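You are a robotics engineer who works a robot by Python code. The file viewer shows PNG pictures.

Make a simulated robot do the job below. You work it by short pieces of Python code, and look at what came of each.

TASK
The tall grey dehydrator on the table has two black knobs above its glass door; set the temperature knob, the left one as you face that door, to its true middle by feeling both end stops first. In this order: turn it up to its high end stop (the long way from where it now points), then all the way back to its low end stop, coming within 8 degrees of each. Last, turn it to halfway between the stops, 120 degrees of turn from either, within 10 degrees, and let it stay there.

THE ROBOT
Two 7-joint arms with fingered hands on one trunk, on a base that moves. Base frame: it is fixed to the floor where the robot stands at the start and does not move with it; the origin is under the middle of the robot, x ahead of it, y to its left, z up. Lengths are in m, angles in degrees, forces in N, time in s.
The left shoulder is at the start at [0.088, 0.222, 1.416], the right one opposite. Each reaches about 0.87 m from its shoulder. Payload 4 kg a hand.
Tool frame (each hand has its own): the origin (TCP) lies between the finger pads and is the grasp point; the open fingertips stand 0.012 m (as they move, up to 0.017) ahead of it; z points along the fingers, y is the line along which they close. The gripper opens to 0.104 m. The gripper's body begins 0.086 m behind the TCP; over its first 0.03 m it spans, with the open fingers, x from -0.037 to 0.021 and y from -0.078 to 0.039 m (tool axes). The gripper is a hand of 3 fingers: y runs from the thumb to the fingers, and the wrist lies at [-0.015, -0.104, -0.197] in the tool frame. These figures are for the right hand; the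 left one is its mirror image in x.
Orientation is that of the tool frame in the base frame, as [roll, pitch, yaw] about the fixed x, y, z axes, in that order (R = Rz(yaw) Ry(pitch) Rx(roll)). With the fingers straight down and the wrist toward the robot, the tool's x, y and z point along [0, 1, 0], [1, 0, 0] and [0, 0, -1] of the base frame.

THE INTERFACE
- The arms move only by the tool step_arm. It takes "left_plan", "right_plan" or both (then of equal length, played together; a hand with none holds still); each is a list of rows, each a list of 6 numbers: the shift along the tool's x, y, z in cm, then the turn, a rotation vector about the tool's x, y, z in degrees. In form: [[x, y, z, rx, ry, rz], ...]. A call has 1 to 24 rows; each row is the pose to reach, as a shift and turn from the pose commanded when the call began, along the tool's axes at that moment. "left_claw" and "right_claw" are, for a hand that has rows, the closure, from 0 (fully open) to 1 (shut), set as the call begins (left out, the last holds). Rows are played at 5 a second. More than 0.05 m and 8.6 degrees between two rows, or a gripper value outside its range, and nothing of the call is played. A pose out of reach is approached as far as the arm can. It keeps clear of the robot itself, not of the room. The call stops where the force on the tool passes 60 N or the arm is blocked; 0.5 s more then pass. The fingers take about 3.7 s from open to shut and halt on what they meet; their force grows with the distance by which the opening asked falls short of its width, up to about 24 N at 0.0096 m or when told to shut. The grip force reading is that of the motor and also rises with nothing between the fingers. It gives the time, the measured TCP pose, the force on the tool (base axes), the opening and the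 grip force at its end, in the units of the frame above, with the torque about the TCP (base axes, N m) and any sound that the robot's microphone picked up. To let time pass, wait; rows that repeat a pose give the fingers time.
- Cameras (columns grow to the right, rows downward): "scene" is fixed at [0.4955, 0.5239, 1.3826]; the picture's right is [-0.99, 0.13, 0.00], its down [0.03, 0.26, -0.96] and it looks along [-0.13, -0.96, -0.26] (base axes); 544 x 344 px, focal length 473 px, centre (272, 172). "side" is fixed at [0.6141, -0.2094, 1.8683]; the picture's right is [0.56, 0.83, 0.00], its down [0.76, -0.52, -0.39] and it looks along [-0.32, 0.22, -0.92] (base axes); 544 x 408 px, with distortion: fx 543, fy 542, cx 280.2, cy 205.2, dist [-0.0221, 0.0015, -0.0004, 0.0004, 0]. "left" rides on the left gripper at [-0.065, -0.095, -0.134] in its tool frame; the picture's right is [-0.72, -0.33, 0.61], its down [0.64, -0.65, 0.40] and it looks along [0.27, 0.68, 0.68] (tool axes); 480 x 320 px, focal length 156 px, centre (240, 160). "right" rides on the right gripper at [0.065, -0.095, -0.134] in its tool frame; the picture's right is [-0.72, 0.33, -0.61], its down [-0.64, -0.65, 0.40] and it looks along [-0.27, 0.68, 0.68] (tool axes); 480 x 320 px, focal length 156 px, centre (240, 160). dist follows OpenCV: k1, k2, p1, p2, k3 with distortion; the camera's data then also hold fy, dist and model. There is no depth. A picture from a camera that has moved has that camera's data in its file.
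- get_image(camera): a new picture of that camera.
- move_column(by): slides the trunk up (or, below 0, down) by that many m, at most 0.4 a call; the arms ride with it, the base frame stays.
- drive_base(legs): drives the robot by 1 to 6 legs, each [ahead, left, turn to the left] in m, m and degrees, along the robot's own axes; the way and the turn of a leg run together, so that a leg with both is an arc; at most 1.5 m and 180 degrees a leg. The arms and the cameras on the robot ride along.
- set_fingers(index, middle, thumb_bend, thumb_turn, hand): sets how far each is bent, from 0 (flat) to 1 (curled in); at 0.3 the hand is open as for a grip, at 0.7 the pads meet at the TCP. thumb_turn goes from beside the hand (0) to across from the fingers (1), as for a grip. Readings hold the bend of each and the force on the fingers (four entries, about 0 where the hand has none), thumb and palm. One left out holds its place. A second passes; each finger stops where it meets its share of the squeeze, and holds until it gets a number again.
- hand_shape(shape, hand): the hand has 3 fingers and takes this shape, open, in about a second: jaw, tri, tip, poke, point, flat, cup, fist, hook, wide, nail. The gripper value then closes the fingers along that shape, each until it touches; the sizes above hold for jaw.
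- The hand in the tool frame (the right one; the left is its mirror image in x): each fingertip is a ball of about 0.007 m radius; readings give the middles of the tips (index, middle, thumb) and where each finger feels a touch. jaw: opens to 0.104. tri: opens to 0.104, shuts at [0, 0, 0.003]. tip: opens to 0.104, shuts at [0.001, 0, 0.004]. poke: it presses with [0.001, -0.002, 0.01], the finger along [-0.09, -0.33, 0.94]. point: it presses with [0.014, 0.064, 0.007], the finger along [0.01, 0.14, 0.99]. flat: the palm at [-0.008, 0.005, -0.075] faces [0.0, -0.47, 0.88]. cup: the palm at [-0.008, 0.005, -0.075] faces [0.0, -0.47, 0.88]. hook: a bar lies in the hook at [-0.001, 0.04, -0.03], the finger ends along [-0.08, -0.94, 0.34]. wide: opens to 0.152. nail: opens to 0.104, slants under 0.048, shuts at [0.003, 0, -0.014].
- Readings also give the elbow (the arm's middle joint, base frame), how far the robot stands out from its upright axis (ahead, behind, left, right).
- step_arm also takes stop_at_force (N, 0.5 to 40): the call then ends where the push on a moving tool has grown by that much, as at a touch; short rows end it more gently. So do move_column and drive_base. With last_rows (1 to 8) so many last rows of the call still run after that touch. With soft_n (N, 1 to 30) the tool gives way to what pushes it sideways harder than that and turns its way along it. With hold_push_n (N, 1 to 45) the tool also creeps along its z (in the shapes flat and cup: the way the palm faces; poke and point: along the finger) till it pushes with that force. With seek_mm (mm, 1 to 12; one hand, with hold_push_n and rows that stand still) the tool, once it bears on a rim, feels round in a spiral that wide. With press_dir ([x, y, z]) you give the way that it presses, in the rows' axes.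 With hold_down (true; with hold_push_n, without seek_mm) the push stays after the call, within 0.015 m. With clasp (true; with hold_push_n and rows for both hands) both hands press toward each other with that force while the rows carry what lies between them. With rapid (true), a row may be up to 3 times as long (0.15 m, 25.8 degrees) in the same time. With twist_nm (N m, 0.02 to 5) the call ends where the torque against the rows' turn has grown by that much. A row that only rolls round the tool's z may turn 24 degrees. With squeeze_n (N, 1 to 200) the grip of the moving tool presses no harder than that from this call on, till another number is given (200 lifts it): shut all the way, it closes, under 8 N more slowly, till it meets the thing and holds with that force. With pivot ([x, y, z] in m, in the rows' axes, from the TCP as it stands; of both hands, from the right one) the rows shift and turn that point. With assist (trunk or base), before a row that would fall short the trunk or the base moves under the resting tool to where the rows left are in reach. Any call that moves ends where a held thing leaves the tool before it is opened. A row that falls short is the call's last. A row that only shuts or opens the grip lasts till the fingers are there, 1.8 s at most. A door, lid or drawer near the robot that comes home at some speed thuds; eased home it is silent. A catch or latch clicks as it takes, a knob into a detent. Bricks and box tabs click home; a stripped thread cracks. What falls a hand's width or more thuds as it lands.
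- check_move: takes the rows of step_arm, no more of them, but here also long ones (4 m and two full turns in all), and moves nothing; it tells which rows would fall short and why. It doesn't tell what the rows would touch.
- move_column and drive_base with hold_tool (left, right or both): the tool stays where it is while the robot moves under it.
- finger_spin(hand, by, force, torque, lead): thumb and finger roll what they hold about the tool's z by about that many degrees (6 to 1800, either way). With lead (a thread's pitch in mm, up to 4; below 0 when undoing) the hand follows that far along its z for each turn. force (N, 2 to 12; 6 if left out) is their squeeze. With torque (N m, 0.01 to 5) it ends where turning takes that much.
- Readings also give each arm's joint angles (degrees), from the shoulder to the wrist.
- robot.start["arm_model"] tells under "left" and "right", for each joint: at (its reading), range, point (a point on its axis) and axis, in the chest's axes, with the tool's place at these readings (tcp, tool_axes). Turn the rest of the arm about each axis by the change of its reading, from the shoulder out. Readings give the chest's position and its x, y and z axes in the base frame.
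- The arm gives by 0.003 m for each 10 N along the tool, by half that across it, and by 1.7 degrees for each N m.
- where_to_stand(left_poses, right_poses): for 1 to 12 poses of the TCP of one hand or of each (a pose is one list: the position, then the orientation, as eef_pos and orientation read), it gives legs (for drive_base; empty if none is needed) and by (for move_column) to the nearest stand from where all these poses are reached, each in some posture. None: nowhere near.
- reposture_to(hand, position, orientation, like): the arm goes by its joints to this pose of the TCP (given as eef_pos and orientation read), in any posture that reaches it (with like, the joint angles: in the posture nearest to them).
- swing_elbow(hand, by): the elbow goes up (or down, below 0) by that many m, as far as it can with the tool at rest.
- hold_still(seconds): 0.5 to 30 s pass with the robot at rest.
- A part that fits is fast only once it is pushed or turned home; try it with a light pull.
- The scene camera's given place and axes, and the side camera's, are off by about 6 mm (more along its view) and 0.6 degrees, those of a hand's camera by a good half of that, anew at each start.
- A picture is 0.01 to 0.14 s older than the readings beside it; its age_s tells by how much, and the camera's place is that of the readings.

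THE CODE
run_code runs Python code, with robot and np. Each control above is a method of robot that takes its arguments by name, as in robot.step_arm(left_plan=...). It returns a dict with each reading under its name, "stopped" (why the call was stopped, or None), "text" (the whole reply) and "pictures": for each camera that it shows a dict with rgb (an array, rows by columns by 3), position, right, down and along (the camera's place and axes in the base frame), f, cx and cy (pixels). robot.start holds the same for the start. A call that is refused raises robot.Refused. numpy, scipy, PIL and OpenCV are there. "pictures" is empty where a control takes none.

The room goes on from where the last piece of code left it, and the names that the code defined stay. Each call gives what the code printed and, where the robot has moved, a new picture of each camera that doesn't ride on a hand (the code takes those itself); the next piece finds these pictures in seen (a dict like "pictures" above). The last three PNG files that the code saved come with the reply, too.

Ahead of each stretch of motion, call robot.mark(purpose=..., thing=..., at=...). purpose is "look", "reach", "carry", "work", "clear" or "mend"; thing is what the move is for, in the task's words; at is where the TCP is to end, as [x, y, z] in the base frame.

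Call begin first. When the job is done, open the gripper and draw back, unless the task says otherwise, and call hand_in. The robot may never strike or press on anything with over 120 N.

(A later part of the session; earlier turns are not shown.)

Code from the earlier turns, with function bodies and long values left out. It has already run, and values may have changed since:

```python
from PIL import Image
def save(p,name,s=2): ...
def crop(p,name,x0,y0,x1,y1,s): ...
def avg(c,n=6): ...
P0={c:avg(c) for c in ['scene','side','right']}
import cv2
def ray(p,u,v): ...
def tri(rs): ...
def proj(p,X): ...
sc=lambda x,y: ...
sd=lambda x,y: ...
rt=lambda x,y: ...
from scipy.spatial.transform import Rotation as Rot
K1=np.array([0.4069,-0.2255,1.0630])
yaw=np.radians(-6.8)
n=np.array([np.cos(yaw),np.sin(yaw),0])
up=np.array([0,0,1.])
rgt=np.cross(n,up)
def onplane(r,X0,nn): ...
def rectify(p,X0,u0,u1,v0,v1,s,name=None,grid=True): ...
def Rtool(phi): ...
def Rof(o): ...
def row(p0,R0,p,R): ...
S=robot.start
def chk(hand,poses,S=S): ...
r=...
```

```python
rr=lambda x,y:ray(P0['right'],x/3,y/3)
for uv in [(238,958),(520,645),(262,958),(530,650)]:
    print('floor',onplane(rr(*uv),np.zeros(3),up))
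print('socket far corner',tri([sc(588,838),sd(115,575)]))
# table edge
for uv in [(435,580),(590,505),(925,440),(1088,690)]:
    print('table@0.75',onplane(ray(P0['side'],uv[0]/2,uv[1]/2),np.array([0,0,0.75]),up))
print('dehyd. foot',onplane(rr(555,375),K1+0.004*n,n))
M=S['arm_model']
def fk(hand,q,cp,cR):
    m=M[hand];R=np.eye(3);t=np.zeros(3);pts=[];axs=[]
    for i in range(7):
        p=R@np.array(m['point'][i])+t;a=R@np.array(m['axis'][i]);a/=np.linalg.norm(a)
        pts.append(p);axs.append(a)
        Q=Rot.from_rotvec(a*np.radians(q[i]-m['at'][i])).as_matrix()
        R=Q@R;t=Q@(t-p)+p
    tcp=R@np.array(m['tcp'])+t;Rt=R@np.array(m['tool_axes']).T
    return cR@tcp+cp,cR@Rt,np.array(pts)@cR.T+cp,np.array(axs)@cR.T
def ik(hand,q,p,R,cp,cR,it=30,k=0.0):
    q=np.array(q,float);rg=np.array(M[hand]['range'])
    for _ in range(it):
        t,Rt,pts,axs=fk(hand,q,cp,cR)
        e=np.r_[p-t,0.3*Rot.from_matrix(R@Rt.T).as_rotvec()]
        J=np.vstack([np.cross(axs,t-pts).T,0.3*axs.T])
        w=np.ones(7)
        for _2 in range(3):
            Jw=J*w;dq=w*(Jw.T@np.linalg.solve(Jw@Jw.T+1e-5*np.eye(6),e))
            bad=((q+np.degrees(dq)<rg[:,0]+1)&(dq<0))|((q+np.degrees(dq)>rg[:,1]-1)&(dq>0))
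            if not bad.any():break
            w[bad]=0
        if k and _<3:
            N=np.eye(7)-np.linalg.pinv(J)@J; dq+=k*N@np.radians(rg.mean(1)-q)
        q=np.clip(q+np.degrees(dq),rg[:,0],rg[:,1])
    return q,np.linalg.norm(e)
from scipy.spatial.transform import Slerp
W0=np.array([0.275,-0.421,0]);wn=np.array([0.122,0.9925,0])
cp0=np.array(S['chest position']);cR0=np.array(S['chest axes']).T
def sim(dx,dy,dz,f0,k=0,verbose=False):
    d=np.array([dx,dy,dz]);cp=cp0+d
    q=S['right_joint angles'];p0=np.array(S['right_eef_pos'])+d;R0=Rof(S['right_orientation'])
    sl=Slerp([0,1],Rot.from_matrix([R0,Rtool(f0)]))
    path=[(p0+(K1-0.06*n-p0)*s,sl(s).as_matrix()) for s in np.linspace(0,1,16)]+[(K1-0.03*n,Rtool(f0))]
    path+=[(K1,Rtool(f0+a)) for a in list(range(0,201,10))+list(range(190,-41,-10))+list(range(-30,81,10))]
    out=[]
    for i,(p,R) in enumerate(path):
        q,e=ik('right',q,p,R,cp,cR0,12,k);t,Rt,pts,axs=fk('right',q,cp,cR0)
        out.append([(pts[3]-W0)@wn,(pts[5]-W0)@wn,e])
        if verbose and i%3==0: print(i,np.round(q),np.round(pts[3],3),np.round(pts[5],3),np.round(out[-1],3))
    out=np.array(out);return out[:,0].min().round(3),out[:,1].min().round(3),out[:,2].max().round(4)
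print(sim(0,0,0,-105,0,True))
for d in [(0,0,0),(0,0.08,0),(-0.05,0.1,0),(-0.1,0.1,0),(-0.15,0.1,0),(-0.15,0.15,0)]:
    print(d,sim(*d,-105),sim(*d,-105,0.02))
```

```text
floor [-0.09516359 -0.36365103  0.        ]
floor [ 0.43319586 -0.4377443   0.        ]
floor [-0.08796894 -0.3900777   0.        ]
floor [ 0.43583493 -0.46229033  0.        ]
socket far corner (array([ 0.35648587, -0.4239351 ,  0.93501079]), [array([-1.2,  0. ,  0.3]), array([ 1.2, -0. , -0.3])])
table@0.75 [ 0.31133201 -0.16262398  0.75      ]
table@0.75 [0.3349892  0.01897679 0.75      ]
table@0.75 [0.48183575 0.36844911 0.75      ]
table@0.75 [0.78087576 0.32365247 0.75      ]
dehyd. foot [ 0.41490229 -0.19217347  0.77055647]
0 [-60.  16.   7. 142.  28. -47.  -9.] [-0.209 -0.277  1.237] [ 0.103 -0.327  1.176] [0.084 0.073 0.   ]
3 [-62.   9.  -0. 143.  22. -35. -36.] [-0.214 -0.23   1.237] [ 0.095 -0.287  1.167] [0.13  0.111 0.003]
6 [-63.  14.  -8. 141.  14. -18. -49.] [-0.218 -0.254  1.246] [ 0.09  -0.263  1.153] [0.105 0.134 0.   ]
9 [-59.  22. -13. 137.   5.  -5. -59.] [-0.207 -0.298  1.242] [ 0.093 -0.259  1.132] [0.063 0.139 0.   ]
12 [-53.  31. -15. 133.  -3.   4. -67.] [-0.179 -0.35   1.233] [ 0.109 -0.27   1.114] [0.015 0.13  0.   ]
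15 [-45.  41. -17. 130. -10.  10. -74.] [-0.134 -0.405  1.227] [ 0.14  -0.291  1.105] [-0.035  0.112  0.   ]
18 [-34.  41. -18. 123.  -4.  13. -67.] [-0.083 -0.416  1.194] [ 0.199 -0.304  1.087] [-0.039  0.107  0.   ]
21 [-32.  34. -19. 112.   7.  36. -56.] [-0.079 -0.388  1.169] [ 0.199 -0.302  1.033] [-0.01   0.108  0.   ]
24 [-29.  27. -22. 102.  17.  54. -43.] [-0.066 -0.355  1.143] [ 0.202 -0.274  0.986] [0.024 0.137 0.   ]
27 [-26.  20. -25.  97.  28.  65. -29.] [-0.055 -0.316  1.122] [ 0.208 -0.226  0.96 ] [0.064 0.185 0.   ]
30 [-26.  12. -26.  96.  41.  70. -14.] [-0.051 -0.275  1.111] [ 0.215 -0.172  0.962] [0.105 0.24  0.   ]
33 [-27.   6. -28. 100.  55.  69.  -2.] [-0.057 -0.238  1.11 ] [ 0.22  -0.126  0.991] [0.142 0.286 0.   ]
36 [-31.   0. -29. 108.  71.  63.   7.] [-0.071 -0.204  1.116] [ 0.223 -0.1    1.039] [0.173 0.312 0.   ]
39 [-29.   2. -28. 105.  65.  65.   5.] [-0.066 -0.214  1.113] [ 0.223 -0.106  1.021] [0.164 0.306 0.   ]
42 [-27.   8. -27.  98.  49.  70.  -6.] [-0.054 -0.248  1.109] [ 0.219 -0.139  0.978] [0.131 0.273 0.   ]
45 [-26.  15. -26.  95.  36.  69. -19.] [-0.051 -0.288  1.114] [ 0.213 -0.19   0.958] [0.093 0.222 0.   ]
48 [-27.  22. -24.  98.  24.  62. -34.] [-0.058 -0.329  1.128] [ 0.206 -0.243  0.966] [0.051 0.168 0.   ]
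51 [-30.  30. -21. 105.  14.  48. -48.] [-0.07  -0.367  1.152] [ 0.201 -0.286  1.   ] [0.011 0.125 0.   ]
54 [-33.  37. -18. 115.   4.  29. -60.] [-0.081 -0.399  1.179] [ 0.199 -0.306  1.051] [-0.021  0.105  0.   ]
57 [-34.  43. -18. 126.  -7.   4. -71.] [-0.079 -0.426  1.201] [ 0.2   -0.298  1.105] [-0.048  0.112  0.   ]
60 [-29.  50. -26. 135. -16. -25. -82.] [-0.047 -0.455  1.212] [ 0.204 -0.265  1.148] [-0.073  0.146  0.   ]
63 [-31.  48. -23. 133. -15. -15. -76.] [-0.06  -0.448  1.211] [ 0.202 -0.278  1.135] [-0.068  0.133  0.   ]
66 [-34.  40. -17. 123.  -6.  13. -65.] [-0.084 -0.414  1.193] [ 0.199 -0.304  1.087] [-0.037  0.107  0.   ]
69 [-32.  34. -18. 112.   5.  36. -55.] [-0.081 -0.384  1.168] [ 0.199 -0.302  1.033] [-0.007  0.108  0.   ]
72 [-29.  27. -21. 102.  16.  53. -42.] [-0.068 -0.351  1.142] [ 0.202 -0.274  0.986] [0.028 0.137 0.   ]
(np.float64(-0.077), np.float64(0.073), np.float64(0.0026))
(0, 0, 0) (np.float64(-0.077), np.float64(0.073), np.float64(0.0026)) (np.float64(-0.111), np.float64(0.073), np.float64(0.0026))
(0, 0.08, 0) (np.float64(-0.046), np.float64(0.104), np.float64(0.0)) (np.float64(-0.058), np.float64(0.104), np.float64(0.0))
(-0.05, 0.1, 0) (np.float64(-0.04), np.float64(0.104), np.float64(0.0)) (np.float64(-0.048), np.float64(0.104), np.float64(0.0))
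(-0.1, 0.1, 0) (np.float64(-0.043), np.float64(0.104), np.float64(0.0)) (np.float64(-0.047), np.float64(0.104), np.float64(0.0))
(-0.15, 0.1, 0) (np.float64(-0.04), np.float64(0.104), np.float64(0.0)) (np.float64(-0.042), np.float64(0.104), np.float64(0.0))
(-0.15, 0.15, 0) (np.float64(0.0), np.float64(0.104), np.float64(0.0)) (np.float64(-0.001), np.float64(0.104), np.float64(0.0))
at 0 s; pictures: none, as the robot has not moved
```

```python
print('front right wheel',onplane(rr(385,640),np.array([0,0,0.06]),up),'legs',onplane(rr(190,428),np.zeros(3),up),onplane(rr(455,668),np.zeros(3),up))
def sim2(dx,dy,hd,f0,k=0,verbose=False):
    d=np.array([dx,dy,0]);H=Rot.from_euler('z',hd,degrees=True).as_matrix();cp=H@cp0+d;cR=H@cR0
    q=S['right_joint angles'];p0=H@np.array(S['right_eef_pos'])+d;R0=H@Rof(S['right_orientation'])
    sl=Slerp([0,1],Rot.from_matrix([R0,Rtool(f0)]))
    path=[(p0+(K1-0.06*n-p0)*s,sl(s).as_matrix()) for s in np.linspace(0,1,16)]+[(K1-0.03*n,Rtool(f0))]
    path+=[(K1,Rtool(f0+a)) for a in list(range(0,201,10))+list(range(190,-41,-10))+list(range(-30,81,10))]
    out=[];Q=[]
    for i,(p,R) in enumerate(path):
        q,e=ik('right',q,p,R,cp,cR,10,k);t,Rt,pts,axs=fk('right',q,cp,cR)
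        out.append([(pts[3]-W0)@wn,(pts[5]-W0)@wn,e]);Q.append(q)
        if verbose and i%3==0: print(i,np.round(q),np.round(pts[3],3),np.round(pts[5],3),np.round(out[-1],3))
    out=np.array(out);Q=np.array(Q)
    poses=[path[8],path[15],path[17]]+[(K1,Rtool(f0+a)) for a in [50,100,150,210,150,100,50,0,-52,0,78]]
    t=chk('right',[(H.T@(p-d),H.T@R) for p,R in poses])['text'].split('\n')[0]
    return out[:,0].min().round(3),out[:,2].max().round(4),Q.min(0).round(),Q.max(0).round(),t
for d in [(0,0.27,0),(-0.05,0.27,0),(-0.05,0.30,0),(-0.05,0.28,-15),(-0.05,0.30,-25),(-0.1,0.28,-20)]:
    print(d,*sim2(*d,-100));print('    ',*sim2(*d,-100,0.03))
```

```text
front right wheel [ 0.30088583 -0.22308859  0.06      ] legs [0.43432507 0.2712036  0.        ] [ 0.33227343 -0.3568484   0.        ]
(0, 0.27, 0) 0.139 0.0 [-63.  16.  -7.  74. -19. -47. -59.] [-23.  67.   7. 142. 111.  75.  23.] every row is in reach
     0.154 0.0 [-63. -20.   4.  74. -43. -46. -39.] [-17.  61.  39. 142.  70.  72.  53.] every row is in reach
(-0.05, 0.27, 0) 0.125 0.0 [-60.  14.  -9.  69. -20. -47. -54.] [-15.  71.   7. 142. 114.  73.  21.] every row is in reach
     0.167 0.2691 [ -60.  -22.    3.   69.  -18.  -96. -167.] [ 13.  53.  79. 142. 151.  69.  30.] every row is in reach
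(-0.05, 0.3, 0) 0.155 0.0 [-60.  16. -10.  63. -20. -47. -54.] [-13.  71.  10. 142. 116.  76.  25.] every row is in reach
     0.193 0.4197 [ -60.  -21.    3.   63.  -17.  -99. -168.] [ 17.  55.  84. 142. 153.  73.  33.] every row is in reach
(-0.05, 0.28, -15) 0.117 0.0 [-60.  11. -36.  62. -28. -47. -47.] [  6.  75.   7. 142. 115.  70.  20.] every row is in reach
     0.16 0.7158 [ -60.  -23.  -37.   62.  -20.  -94. -170.] [ 35.  58.  65. 142. 136.  68.  29.] every row is in reach
(-0.05, 0.3, -25) 0.137 0.0 [-60.   8. -54.  49. -34. -47. -43.] [ 27.  68.   7. 142. 116.  73.  24.] every row is in reach
     0.126 0.2448 [ -60.  -21.  -88.   49.  -22.  -92. -171.] [ 50.  73.  57. 142. 149.  74.  33.] every row is in reach
(-0.1, 0.28, -20) 0.115 0.0 [-60.   5. -56.  47. -30. -47. -44.] [ 29.  68.   7. 142. 112.  72.  21.] every row is in reach
     0.119 0.0 [-60. -13. -50.  47. -44. -46. -31.] [ 26.  66.  19. 142. 113.  69.  30.] every row is in reach
at 0 s; pictures: scene, side
```

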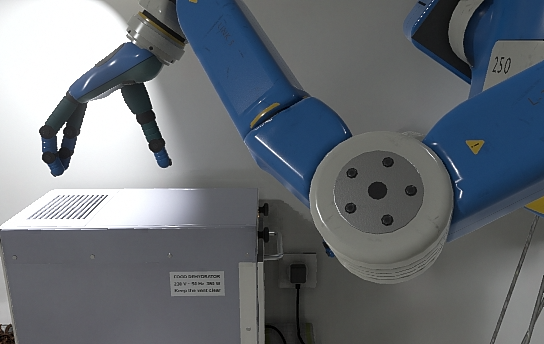

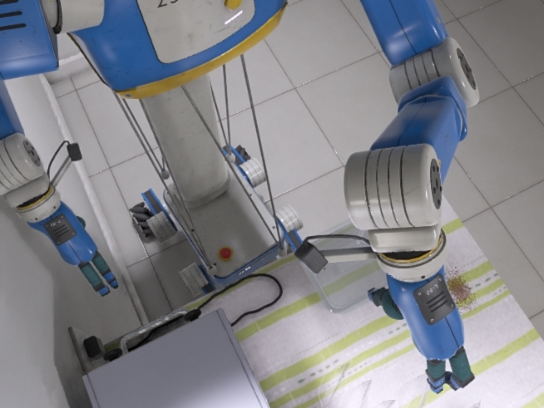

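```python
robot.mark(purpose='reach',thing='temperature knob',at=[0.167,-0.041,0.978])
r=robot.drive_base(legs=[[-0.04,0.27,0]])
print(r['text'])
P1={c:avg(c,4) for c in ['scene','side','right']}
save(P1['right'],'a.png',3)
```

```text
time_s: 2.6
left_eef_pos: [0.5726, 0.2379, 1.2469]
left_orientation: [-179.8, 0.0, 89.8]
left_wrist_force: [0.3, 0.4, 0.2]
left_moment: [0.01, -0.01, 0.01]
left_gripper_width: 0.1035
left_finger_force: 0.0
left_shape: jaw
left_bend: [0.3, 0.3, 0.3, 0.97]
left_finger forces: [0.1, 0.0, 0.1, 0.0, 0.0, 0.1]
left_fingertips: [[-0.0062, 0.058, 0.0029], [0.0109, 0.0585, 0.0045], [0.0005, -0.0583, 0.0023]]
left_joint angles: [58.1, 9.3, -29.9, 93.6, 15.7, -107.0, 47.0]
left_elbow: [0.3272, 0.4764, 1.262]
right_eef_pos: [0.1662, -0.0406, 0.98]
right_orientation: [-179.9, -0.1, 89.7]
right_wrist_force: [0.4, 0.5, 0.1]
right_moment: [-0.02, -0.01, -0.04]
right_gripper_width: 0.1037
right_finger_force: 0.1
right_shape: jaw
right_bend: [0.3, 0.3, 0.3, 0.97]
right_finger forces: [0.0, 0.0, 0.0, 0.1, 0.1, 0.0]
right_fingertips: [[0.0064, 0.0578, 0.0033], [-0.0106, 0.0587, 0.004], [-0.0004, -0.0589, 0.0017]]
right_joint angles: [-60.0, 16.5, 6.9, 142.1, 28.5, -47.4, -9.3]
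right_elbow: [-0.2509, -0.0042, 1.2376]
trunk travel left (down, up): [-0.822, 0.118]
robot x, y, heading: [-0.0408, 0.2701, -0.3]
stands out: [0.688, 0.325, 0.3, 0.368]
chest position: [-0.0373, 0.2704, 1.4066]
chest axes: [[1.0, -0.0037, -0.0014], [0.0037, 1.0, -0.0004], [0.0014, 0.0004, 1.0]]
at 3 s; pictures: scene, side, a.png
```

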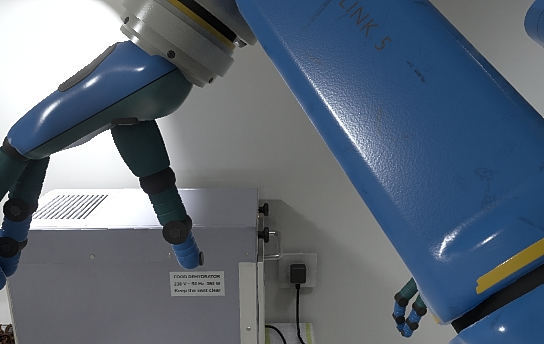

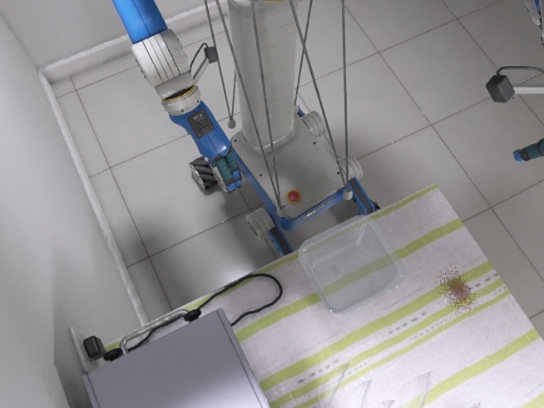

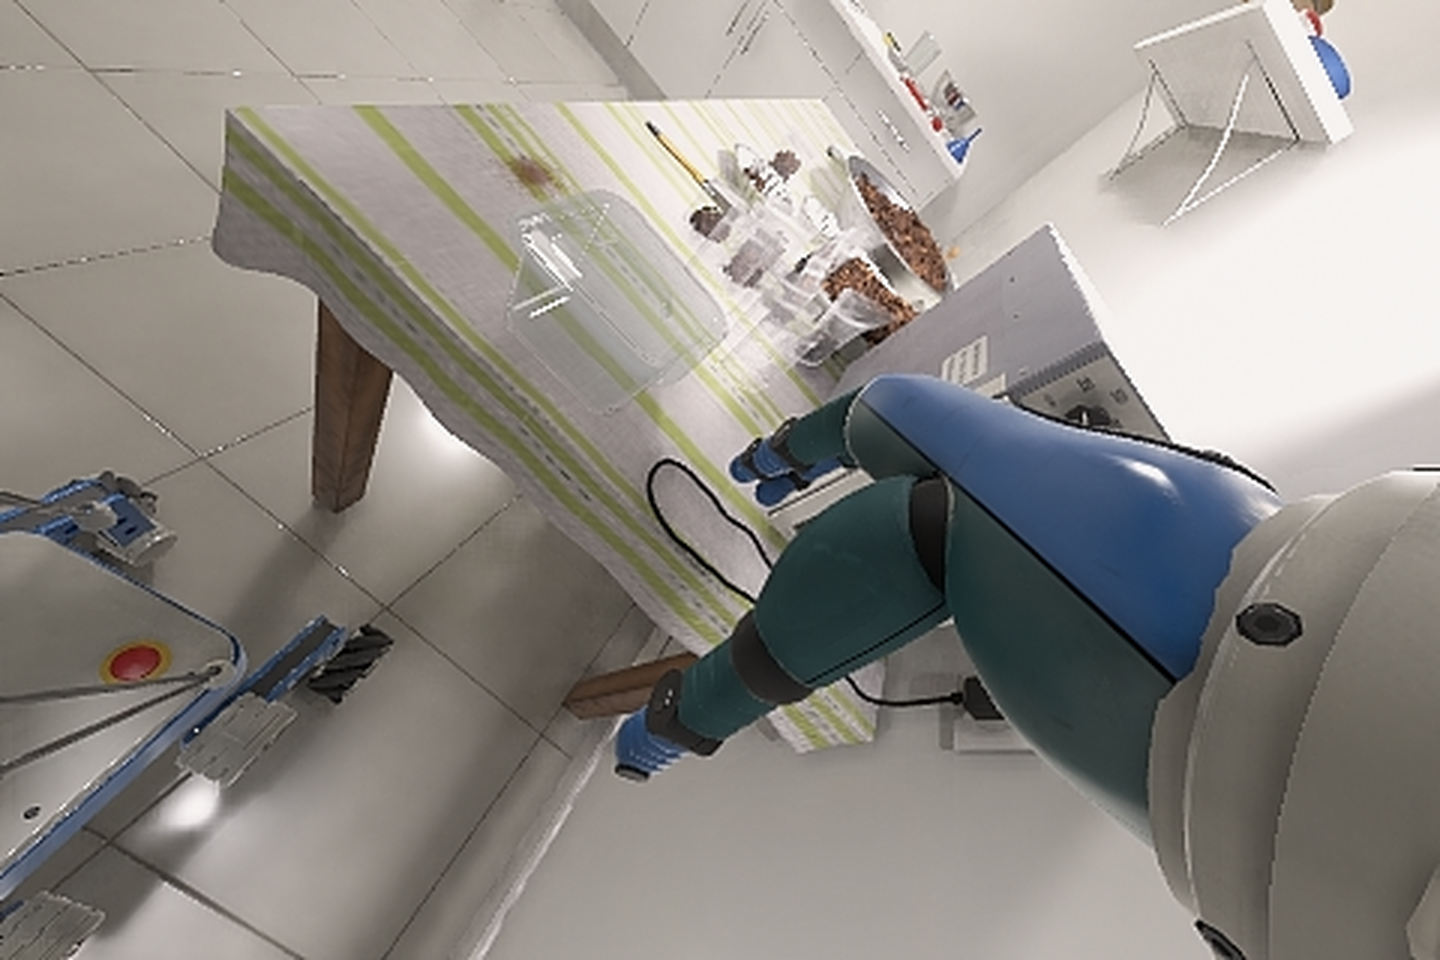

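```python
last=r
def st(r):
    print('t',r['time_s'],'stopped',r['stopped'])
    for k in ['eef_pos','orientation','wrist_force','moment','gripper_width','finger_force','finger forces','fingertips','joint angles','elbow']:
        print('  ',k,r.get('right_'+k))
    R=Rof(r['right_orientation']);d=np.array(r['right_eef_pos'])-K1
    print('   phi %.1f'%np.degrees(np.arctan2(R[:,1]@rgt,R[:,1]@up)),'rel(n,rgt,up) mm',np.round([d@n*1e3,d@rgt*1e3,d[2]*1e3],1),'elbow-wall %.3f'%((np.array(r['right_elbow'])-W0)@wn),'Mn %.3f'%(np.array(r['right_moment'])@n))
    print('  ',[l for l in r['text'].split('\n') if not l.startswith(('left_','right_','time_s','chest axes','stands out'))])
def path_rows(p0,R0,p1,R1,N,ease=0.5):
    sl=Slerp([0,1],Rot.from_matrix([R0,R1]));rows=[]
    for t in np.linspace(0,1,N+1)[1:]:
        s=min(1,(1-ease)*t+ease*(3*t*t-2*t**3))
        rows.append([float(v) for v in row(p0,R0,p0+(p1-p0)*s,sl(s).as_matrix())])
    return rows
f0=-100
p0=np.array(r['right_eef_pos']);R0=Rof(r['right_orientation'])
p1=K1-0.055*n
rows=path_rows(p0,R0,p1,Rtool(f0),21)
c=robot.check_move(right_plan=rows);print(c['text'])
if 'every row' in c['text']:
    robot.mark(purpose='reach',thing='temperature knob',at=[float(v) for v in np.round(p1,4)])
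    r=robot.step_arm(right_plan=rows,right_claw=0.5);st(r)
    P2={c:avg(c,4) for c in ['scene','side','right']}
    save(P2['right'],'a.png',3)
    crop(P2['scene'],'b.png',240,180,380,290,9)
    crop(P2['side'],'c.png',110,220,250,350,8)
```

```text
every row is in reach
right fingertips at the last pose, as now bent (base frame): [[0.362, -0.164, 1.048], [0.363, -0.16, 1.065], [0.347, -0.277, 1.074]]
t 7.9 stopped None
   eef_pos [0.3511, -0.2181, 1.0642]
   orientation [-92.0, 80.1, -98.9]
   wrist_force [-0.5, -0.1, -0.2]
   moment [0.0, 0.02, -0.02]
   gripper_width 0.0504
   finger_force 0.0
   finger forces [0.0, 0.0, 0.0, 0.0, 0.0, 0.0]
   fingertips [[0.0064, 0.0335, 0.0034], [-0.0113, 0.0334, 0.004], [-0.0007, -0.0337, 0.0032]]
   joint angles [-39.6, 60.6, 2.2, 95.0, 0.7, 45.5, -50.0]
   elbow [-0.1108, -0.2237, 1.2885]
   phi -99.9 rel(n,rgt,up) mm [-56.3  -0.7   1.2] elbow-wall 0.149 Mn -0.002
   ["right joints allow a turn about the tool's z of: [240.0, -220.0]", 'trunk travel left (down, up): [-0.822, 0.118]', 'robot x, y, heading: [-0.0407, 0.2696, -0.3]', 'chest position: [-0.0367, 0.2664, 1.4064]']
at 8 s; pictures: scene, side, a.png, b.png, c.png
```

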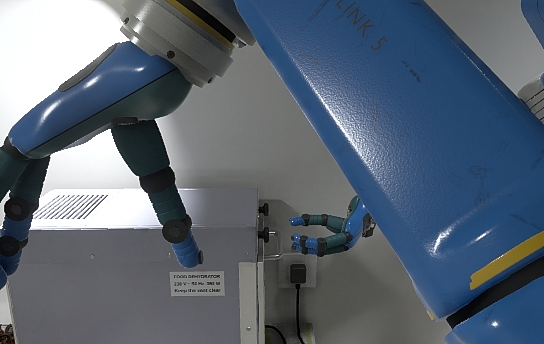

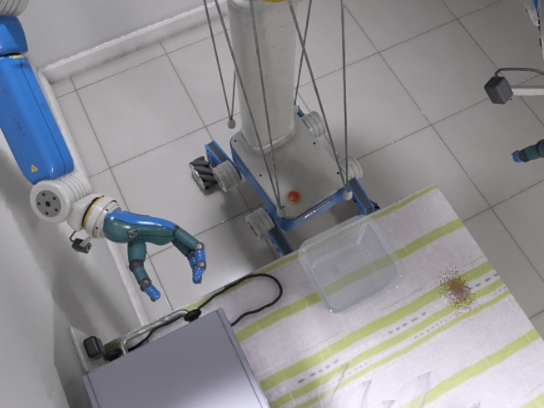

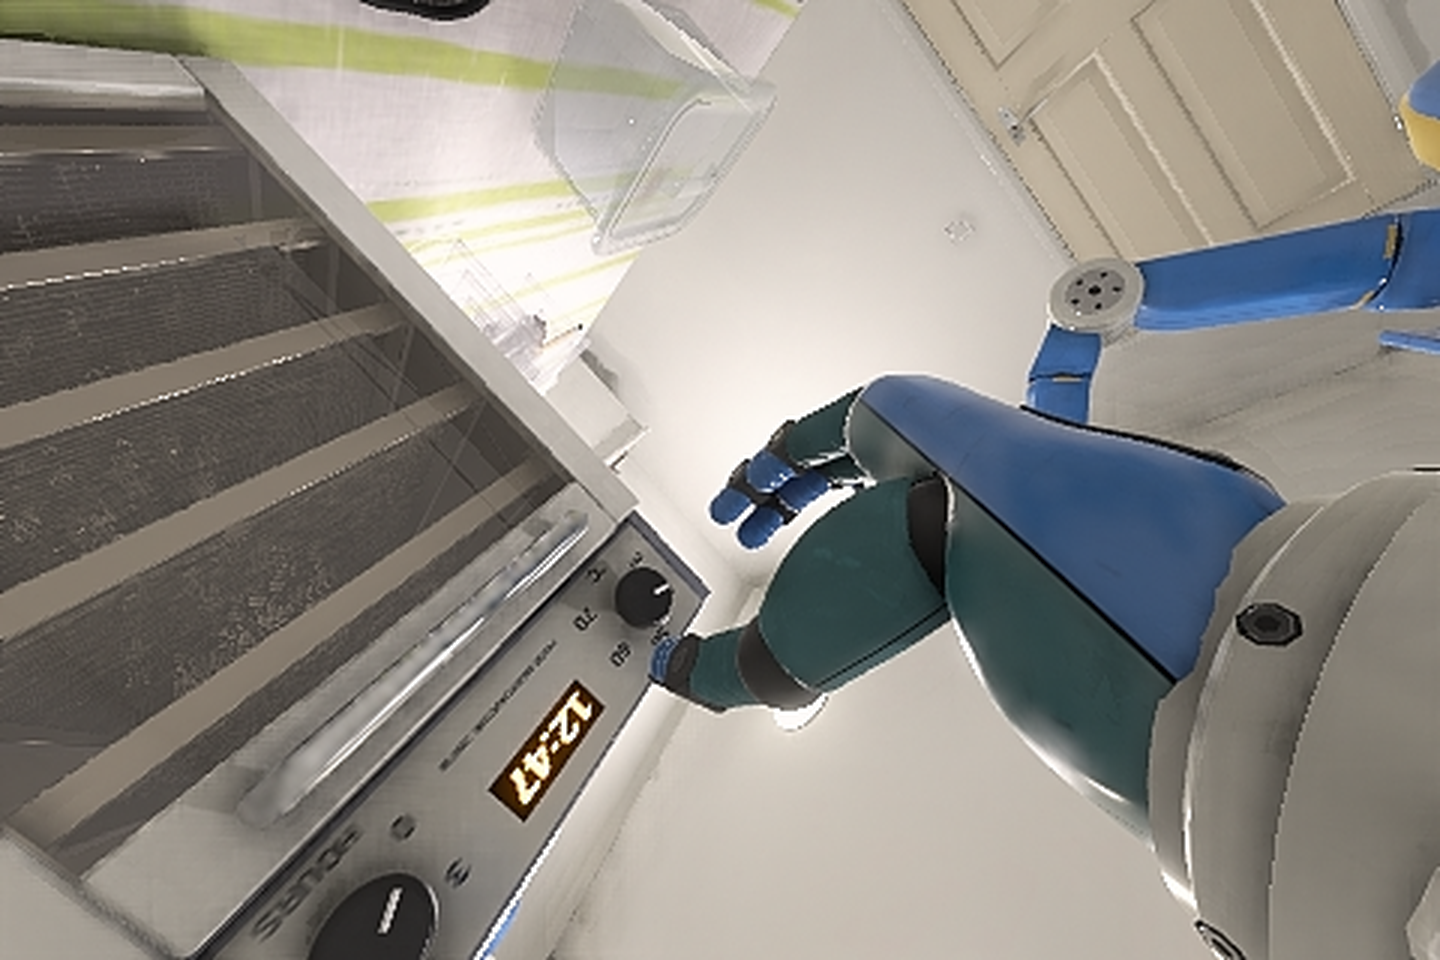

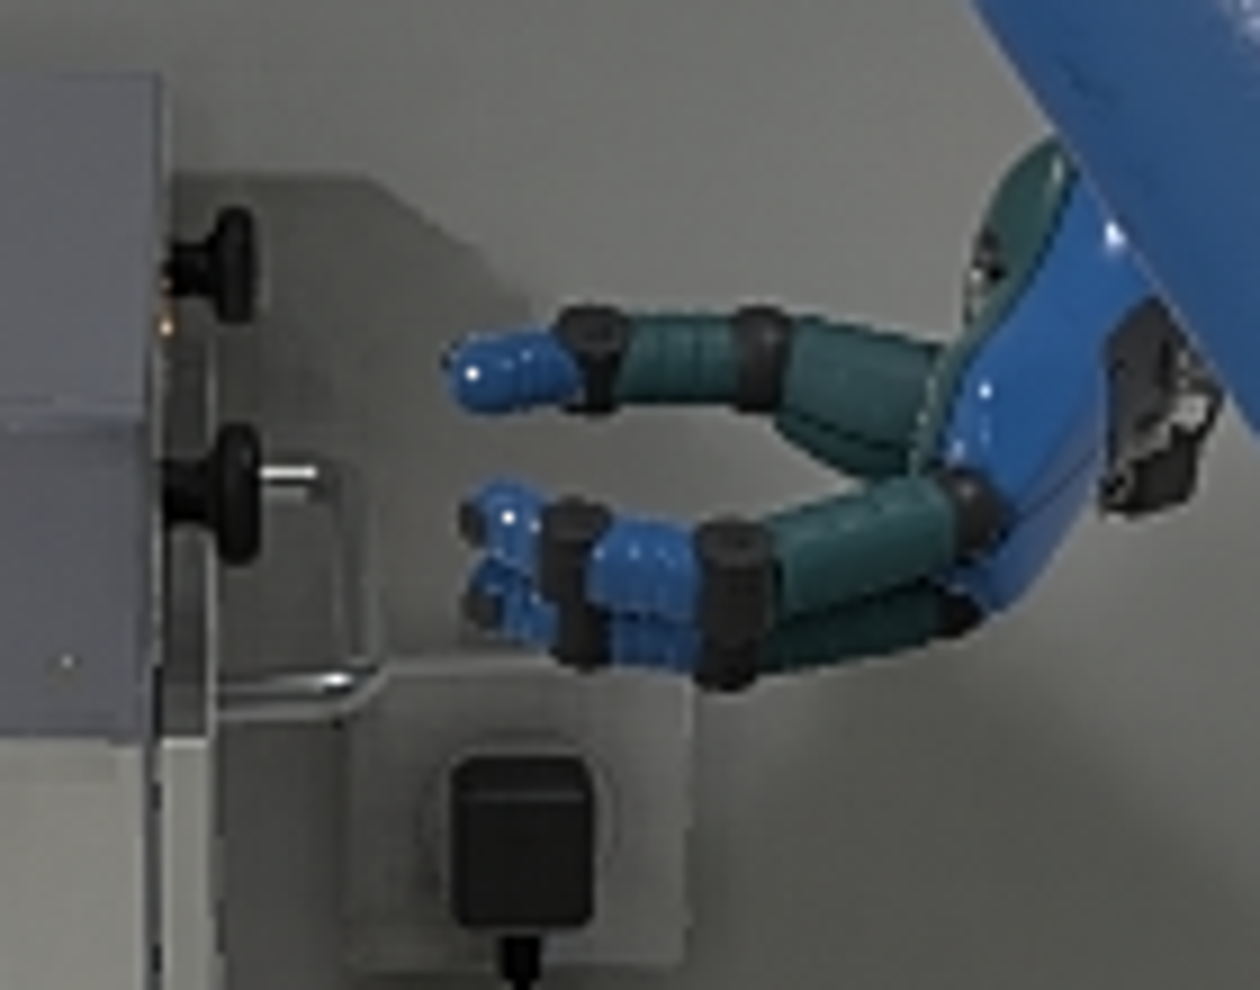

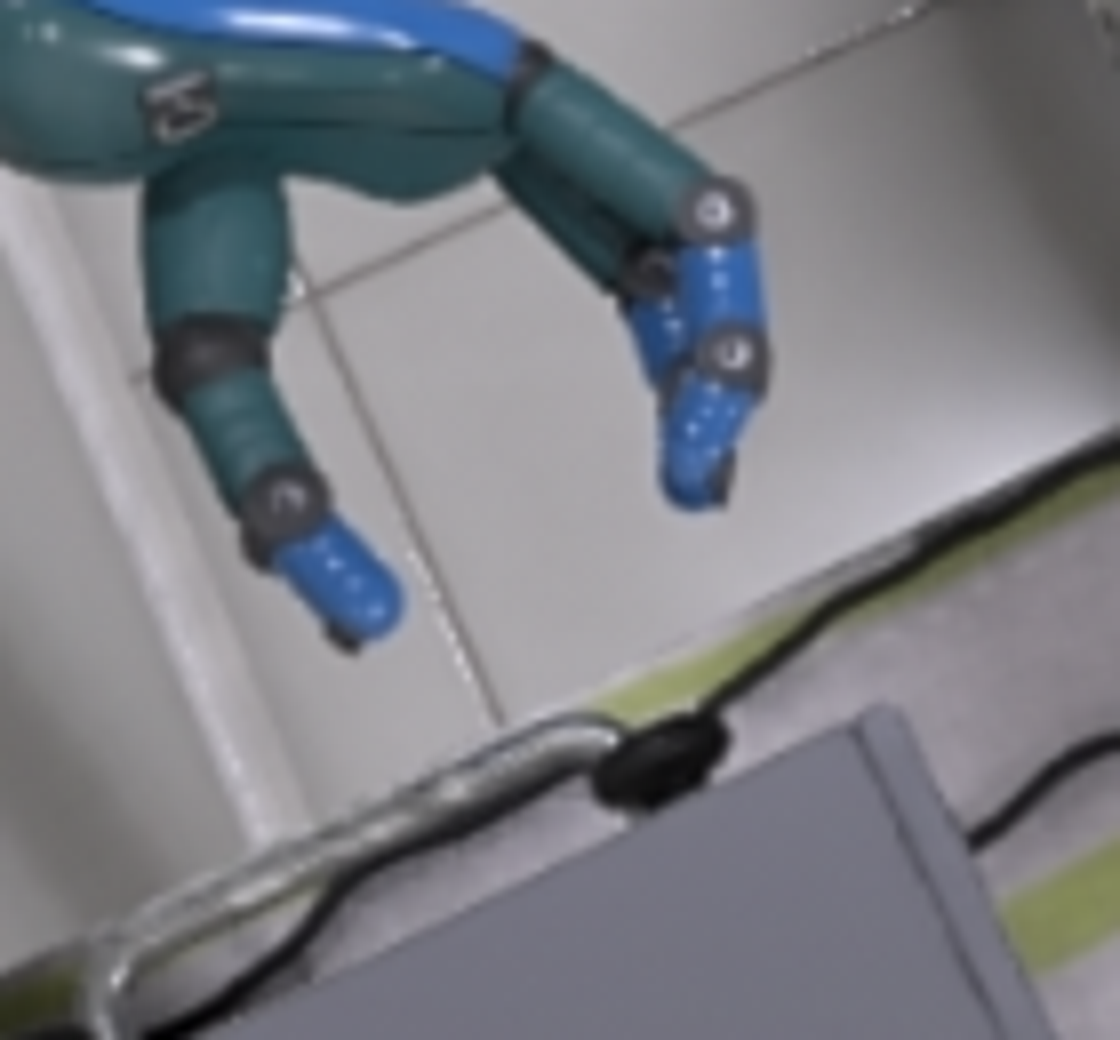

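```python
r2=r
pT=np.array(r['right_eef_pos']);RT=Rof(r['right_orientation']);tips=np.array(r['right_fingertips'])@RT.T+pT
def projd(p,X):
    d=np.array(X)-p['position'];c=np.array([[d@p['right'],d@p['down'],d@p['along']]])
    K=np.array([[p['f'],0,p['cx']],[0,p.get('fy',p['f']),p['cy']],[0,0,1]])
    return cv2.projectPoints(c,np.zeros(3),np.zeros(3),K,np.array(p.get('dist',np.zeros(5)),float))[0][0,0]
obs={'scene':{2:(240+483/9,180+374/9),1:(240+507/9,180+518/9),0:(240+508/9,180+592/9)},
     'side':{2:(110+367/8,220+604/8),1:(110+694/8,220+476/8)},
     'right':{0:(725/3,510/3),1:(754/3,533/3)}}
off={}
for c in obs:
    e=np.array([np.array(v)-projd(P2[c],tips[i]) for i,v in obs[c].items()]);print(c,e.round(2));off[c]=e.mean(0)
kn={'scene':(240+238/9,180+494/9),'side':(110+661/8,220+760/8),'right':(643/3,597/3)}
print('raw',tri([ray(P2[c],*kn[c]) for c in kn]))
print('corr',tri([ray(P2[c],*(np.array(kn[c])-off[c])) for c in kn]))
print('corr fixed',tri([ray(P2[c],*(np.array(kn[c])-off[c])) for c in ['scene','side']]))
print('hand only',tri([ray(P2['right'],*kn['right']),rt(303,296)]))
X,e=tri([ray(P2['right'],634/3,504/3),rt(45,272)]);print('door corner',(X-K1)@np.array([n,rgt,up]).T,e)
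rectify(P2['right'],K1-0.0045*n,-60,180,-80,50,5,'a.png')
rectify(P2['right'],K1+0.004*n,-60,180,-80,50,5,'b.png')
crop(P2['right'],'c.png',170,140,290,250,10)
```

```text
scene [[-2.21 -3.49]
 [-1.49 -3.43]
 [-1.54 -4.24]]
side [[-2.01  3.73]
 [-2.91  7.16]]
right [[0.77 3.06]
 [0.97 1.93]]
raw (array([ 0.4066448 , -0.2239008 ,  1.06472143]), [array([-0.3, -0.5,  1.3]), array([ 1.3, -2.3, -0.3]), array([-1. ,  2.8, -1. ])])
corr (array([ 0.40314954, -0.21985017,  1.06059031]), [array([ 0.7, -0.2,  0.3]), array([-1.1,  0.8,  0.3]), array([ 0.4, -0.6, -0.6])])
corr fixed (array([ 0.40314169, -0.21907466,  1.06153965]), [array([ 0.8, -0. , -0.2]), array([-0.8,  0. ,  0.2])])
hand only (array([ 0.39931507, -0.22456125,  1.06274593]), [array([-0.2,  0.7, -0.6]), array([ 0.2, -0.7,  0.6])])
door corner [ 0.00322889 -0.0389058  -0.03106551] [array([-0.4,  0.7, -0.8]), array([ 0.4, -0.7,  0.8])]
at 8 s; pictures: a.png, b.png, c.png
```

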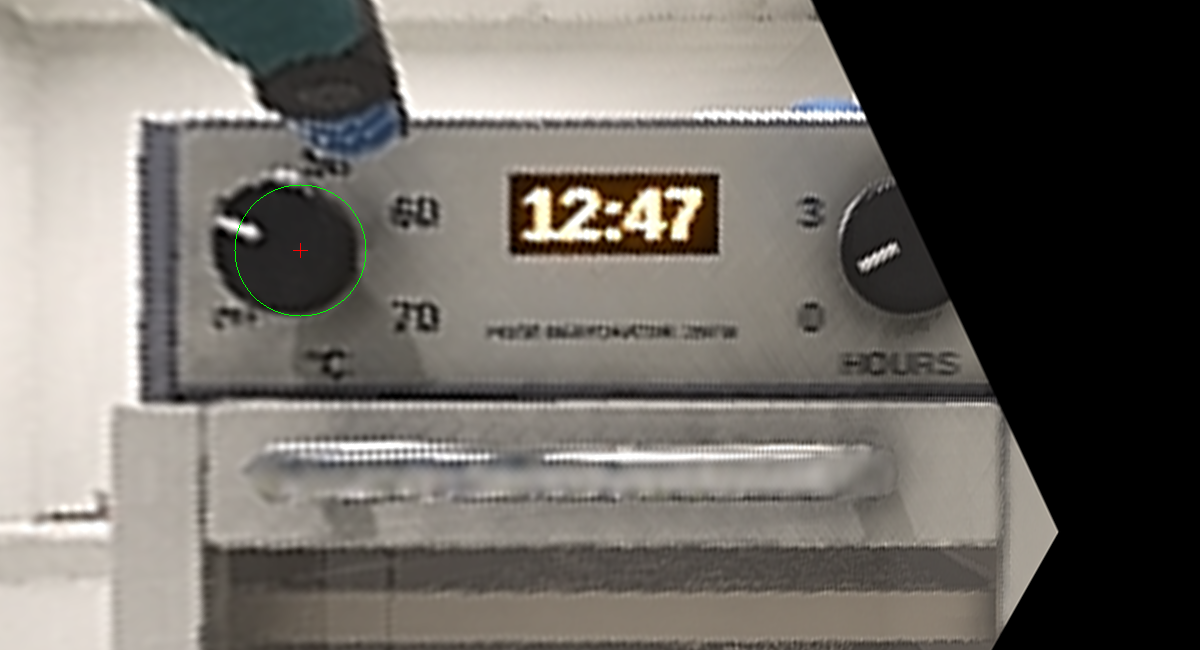

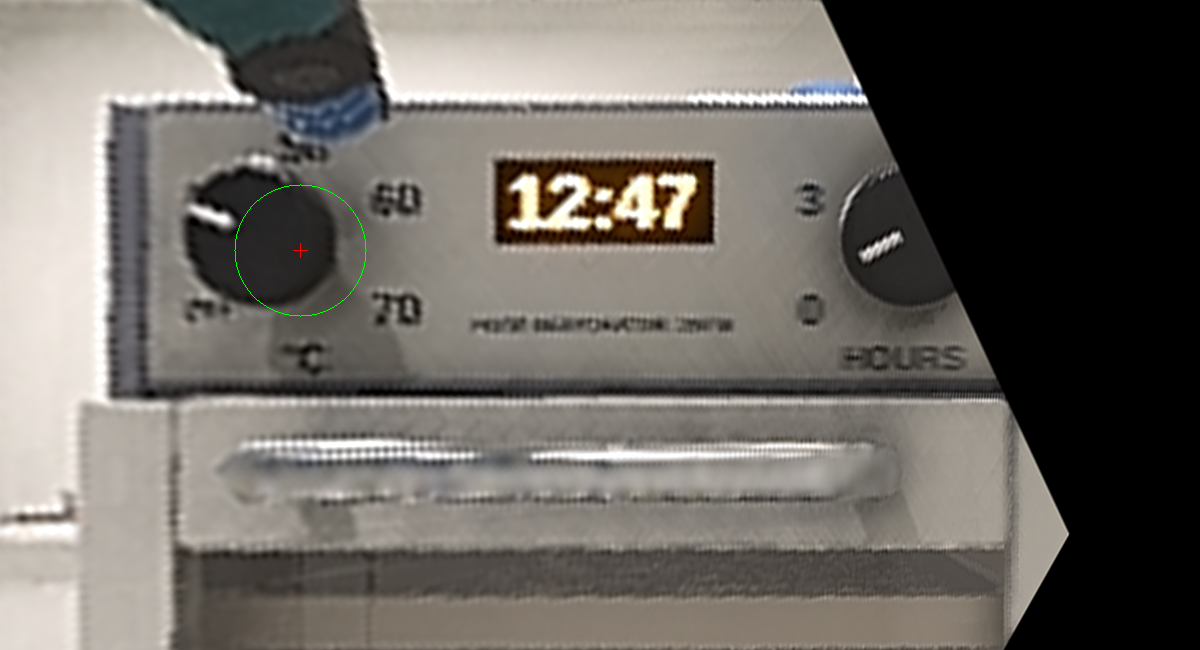

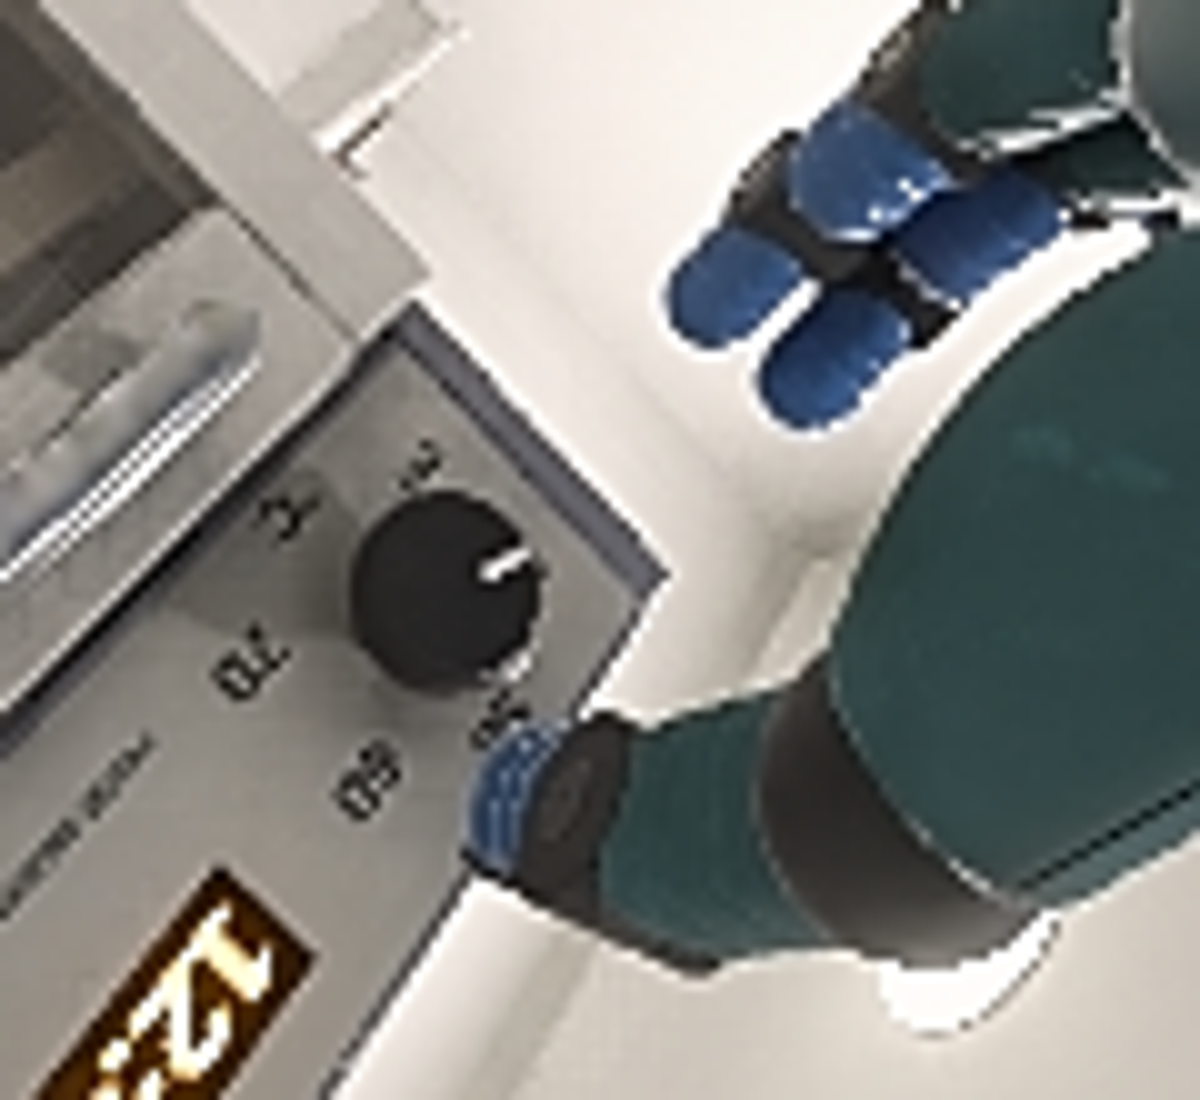

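```python
K1=np.array([0.4035,-0.2200,1.0613])
p0=np.array(r['right_eef_pos']);R0=Rof(r['right_orientation'])
p1=K1-0.004*n
rows=path_rows(p0,R0,p1,R0,7,0.7)
robot.mark(purpose='reach',thing='temperature knob',at=[float(v) for v in np.round(p1,4)])
r=robot.step_arm(right_plan=rows,right_claw=0.6,stop_at_force=6);st(r)
P3={c:avg(c,4) for c in ['scene','side','right']}
crop(P3['right'],'a.png',170,140,290,250,10)
crop(P3['scene'],'b.png',240,200,320,270,15)
crop(P3['side'],'c.png',150,275,230,345,15)
```

```text
t 10.4 stopped None
   eef_pos [0.4001, -0.2195, 1.062]
   orientation [-92.0, 80.1, -98.9]
   wrist_force [0.0, 0.4, 0.4]
   moment [-0.01, -0.04, 0.01]
   gripper_width 0.0409
   finger_force 0.1
   finger forces [0.0, 0.1, 0.1, 0.1, 0.1, 0.0]
   fingertips [[0.0069, 0.0284, 0.004], [-0.0112, 0.0285, 0.0028], [-0.0004, -0.0278, 0.0031]]
   joint angles [-30.4, 61.4, -2.1, 91.0, -0.5, 42.9, -47.0]
   elbow [-0.0708, -0.2312, 1.2725]
   phi -99.9 rel(n,rgt,up) mm [-3.4 -0.1  0.7] elbow-wall 0.146 Mn -0.005
   ["right joints allow a turn about the tool's z of: [240.0, -230.0]", 'trunk travel left (down, up): [-0.822, 0.118]', 'robot x, y, heading: [-0.0408, 0.2696, -0.3]', 'chest position: [-0.0363, 0.2663, 1.4064]']
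at 10 s; pictures: scene, side, a.png, b.png, c.png
```

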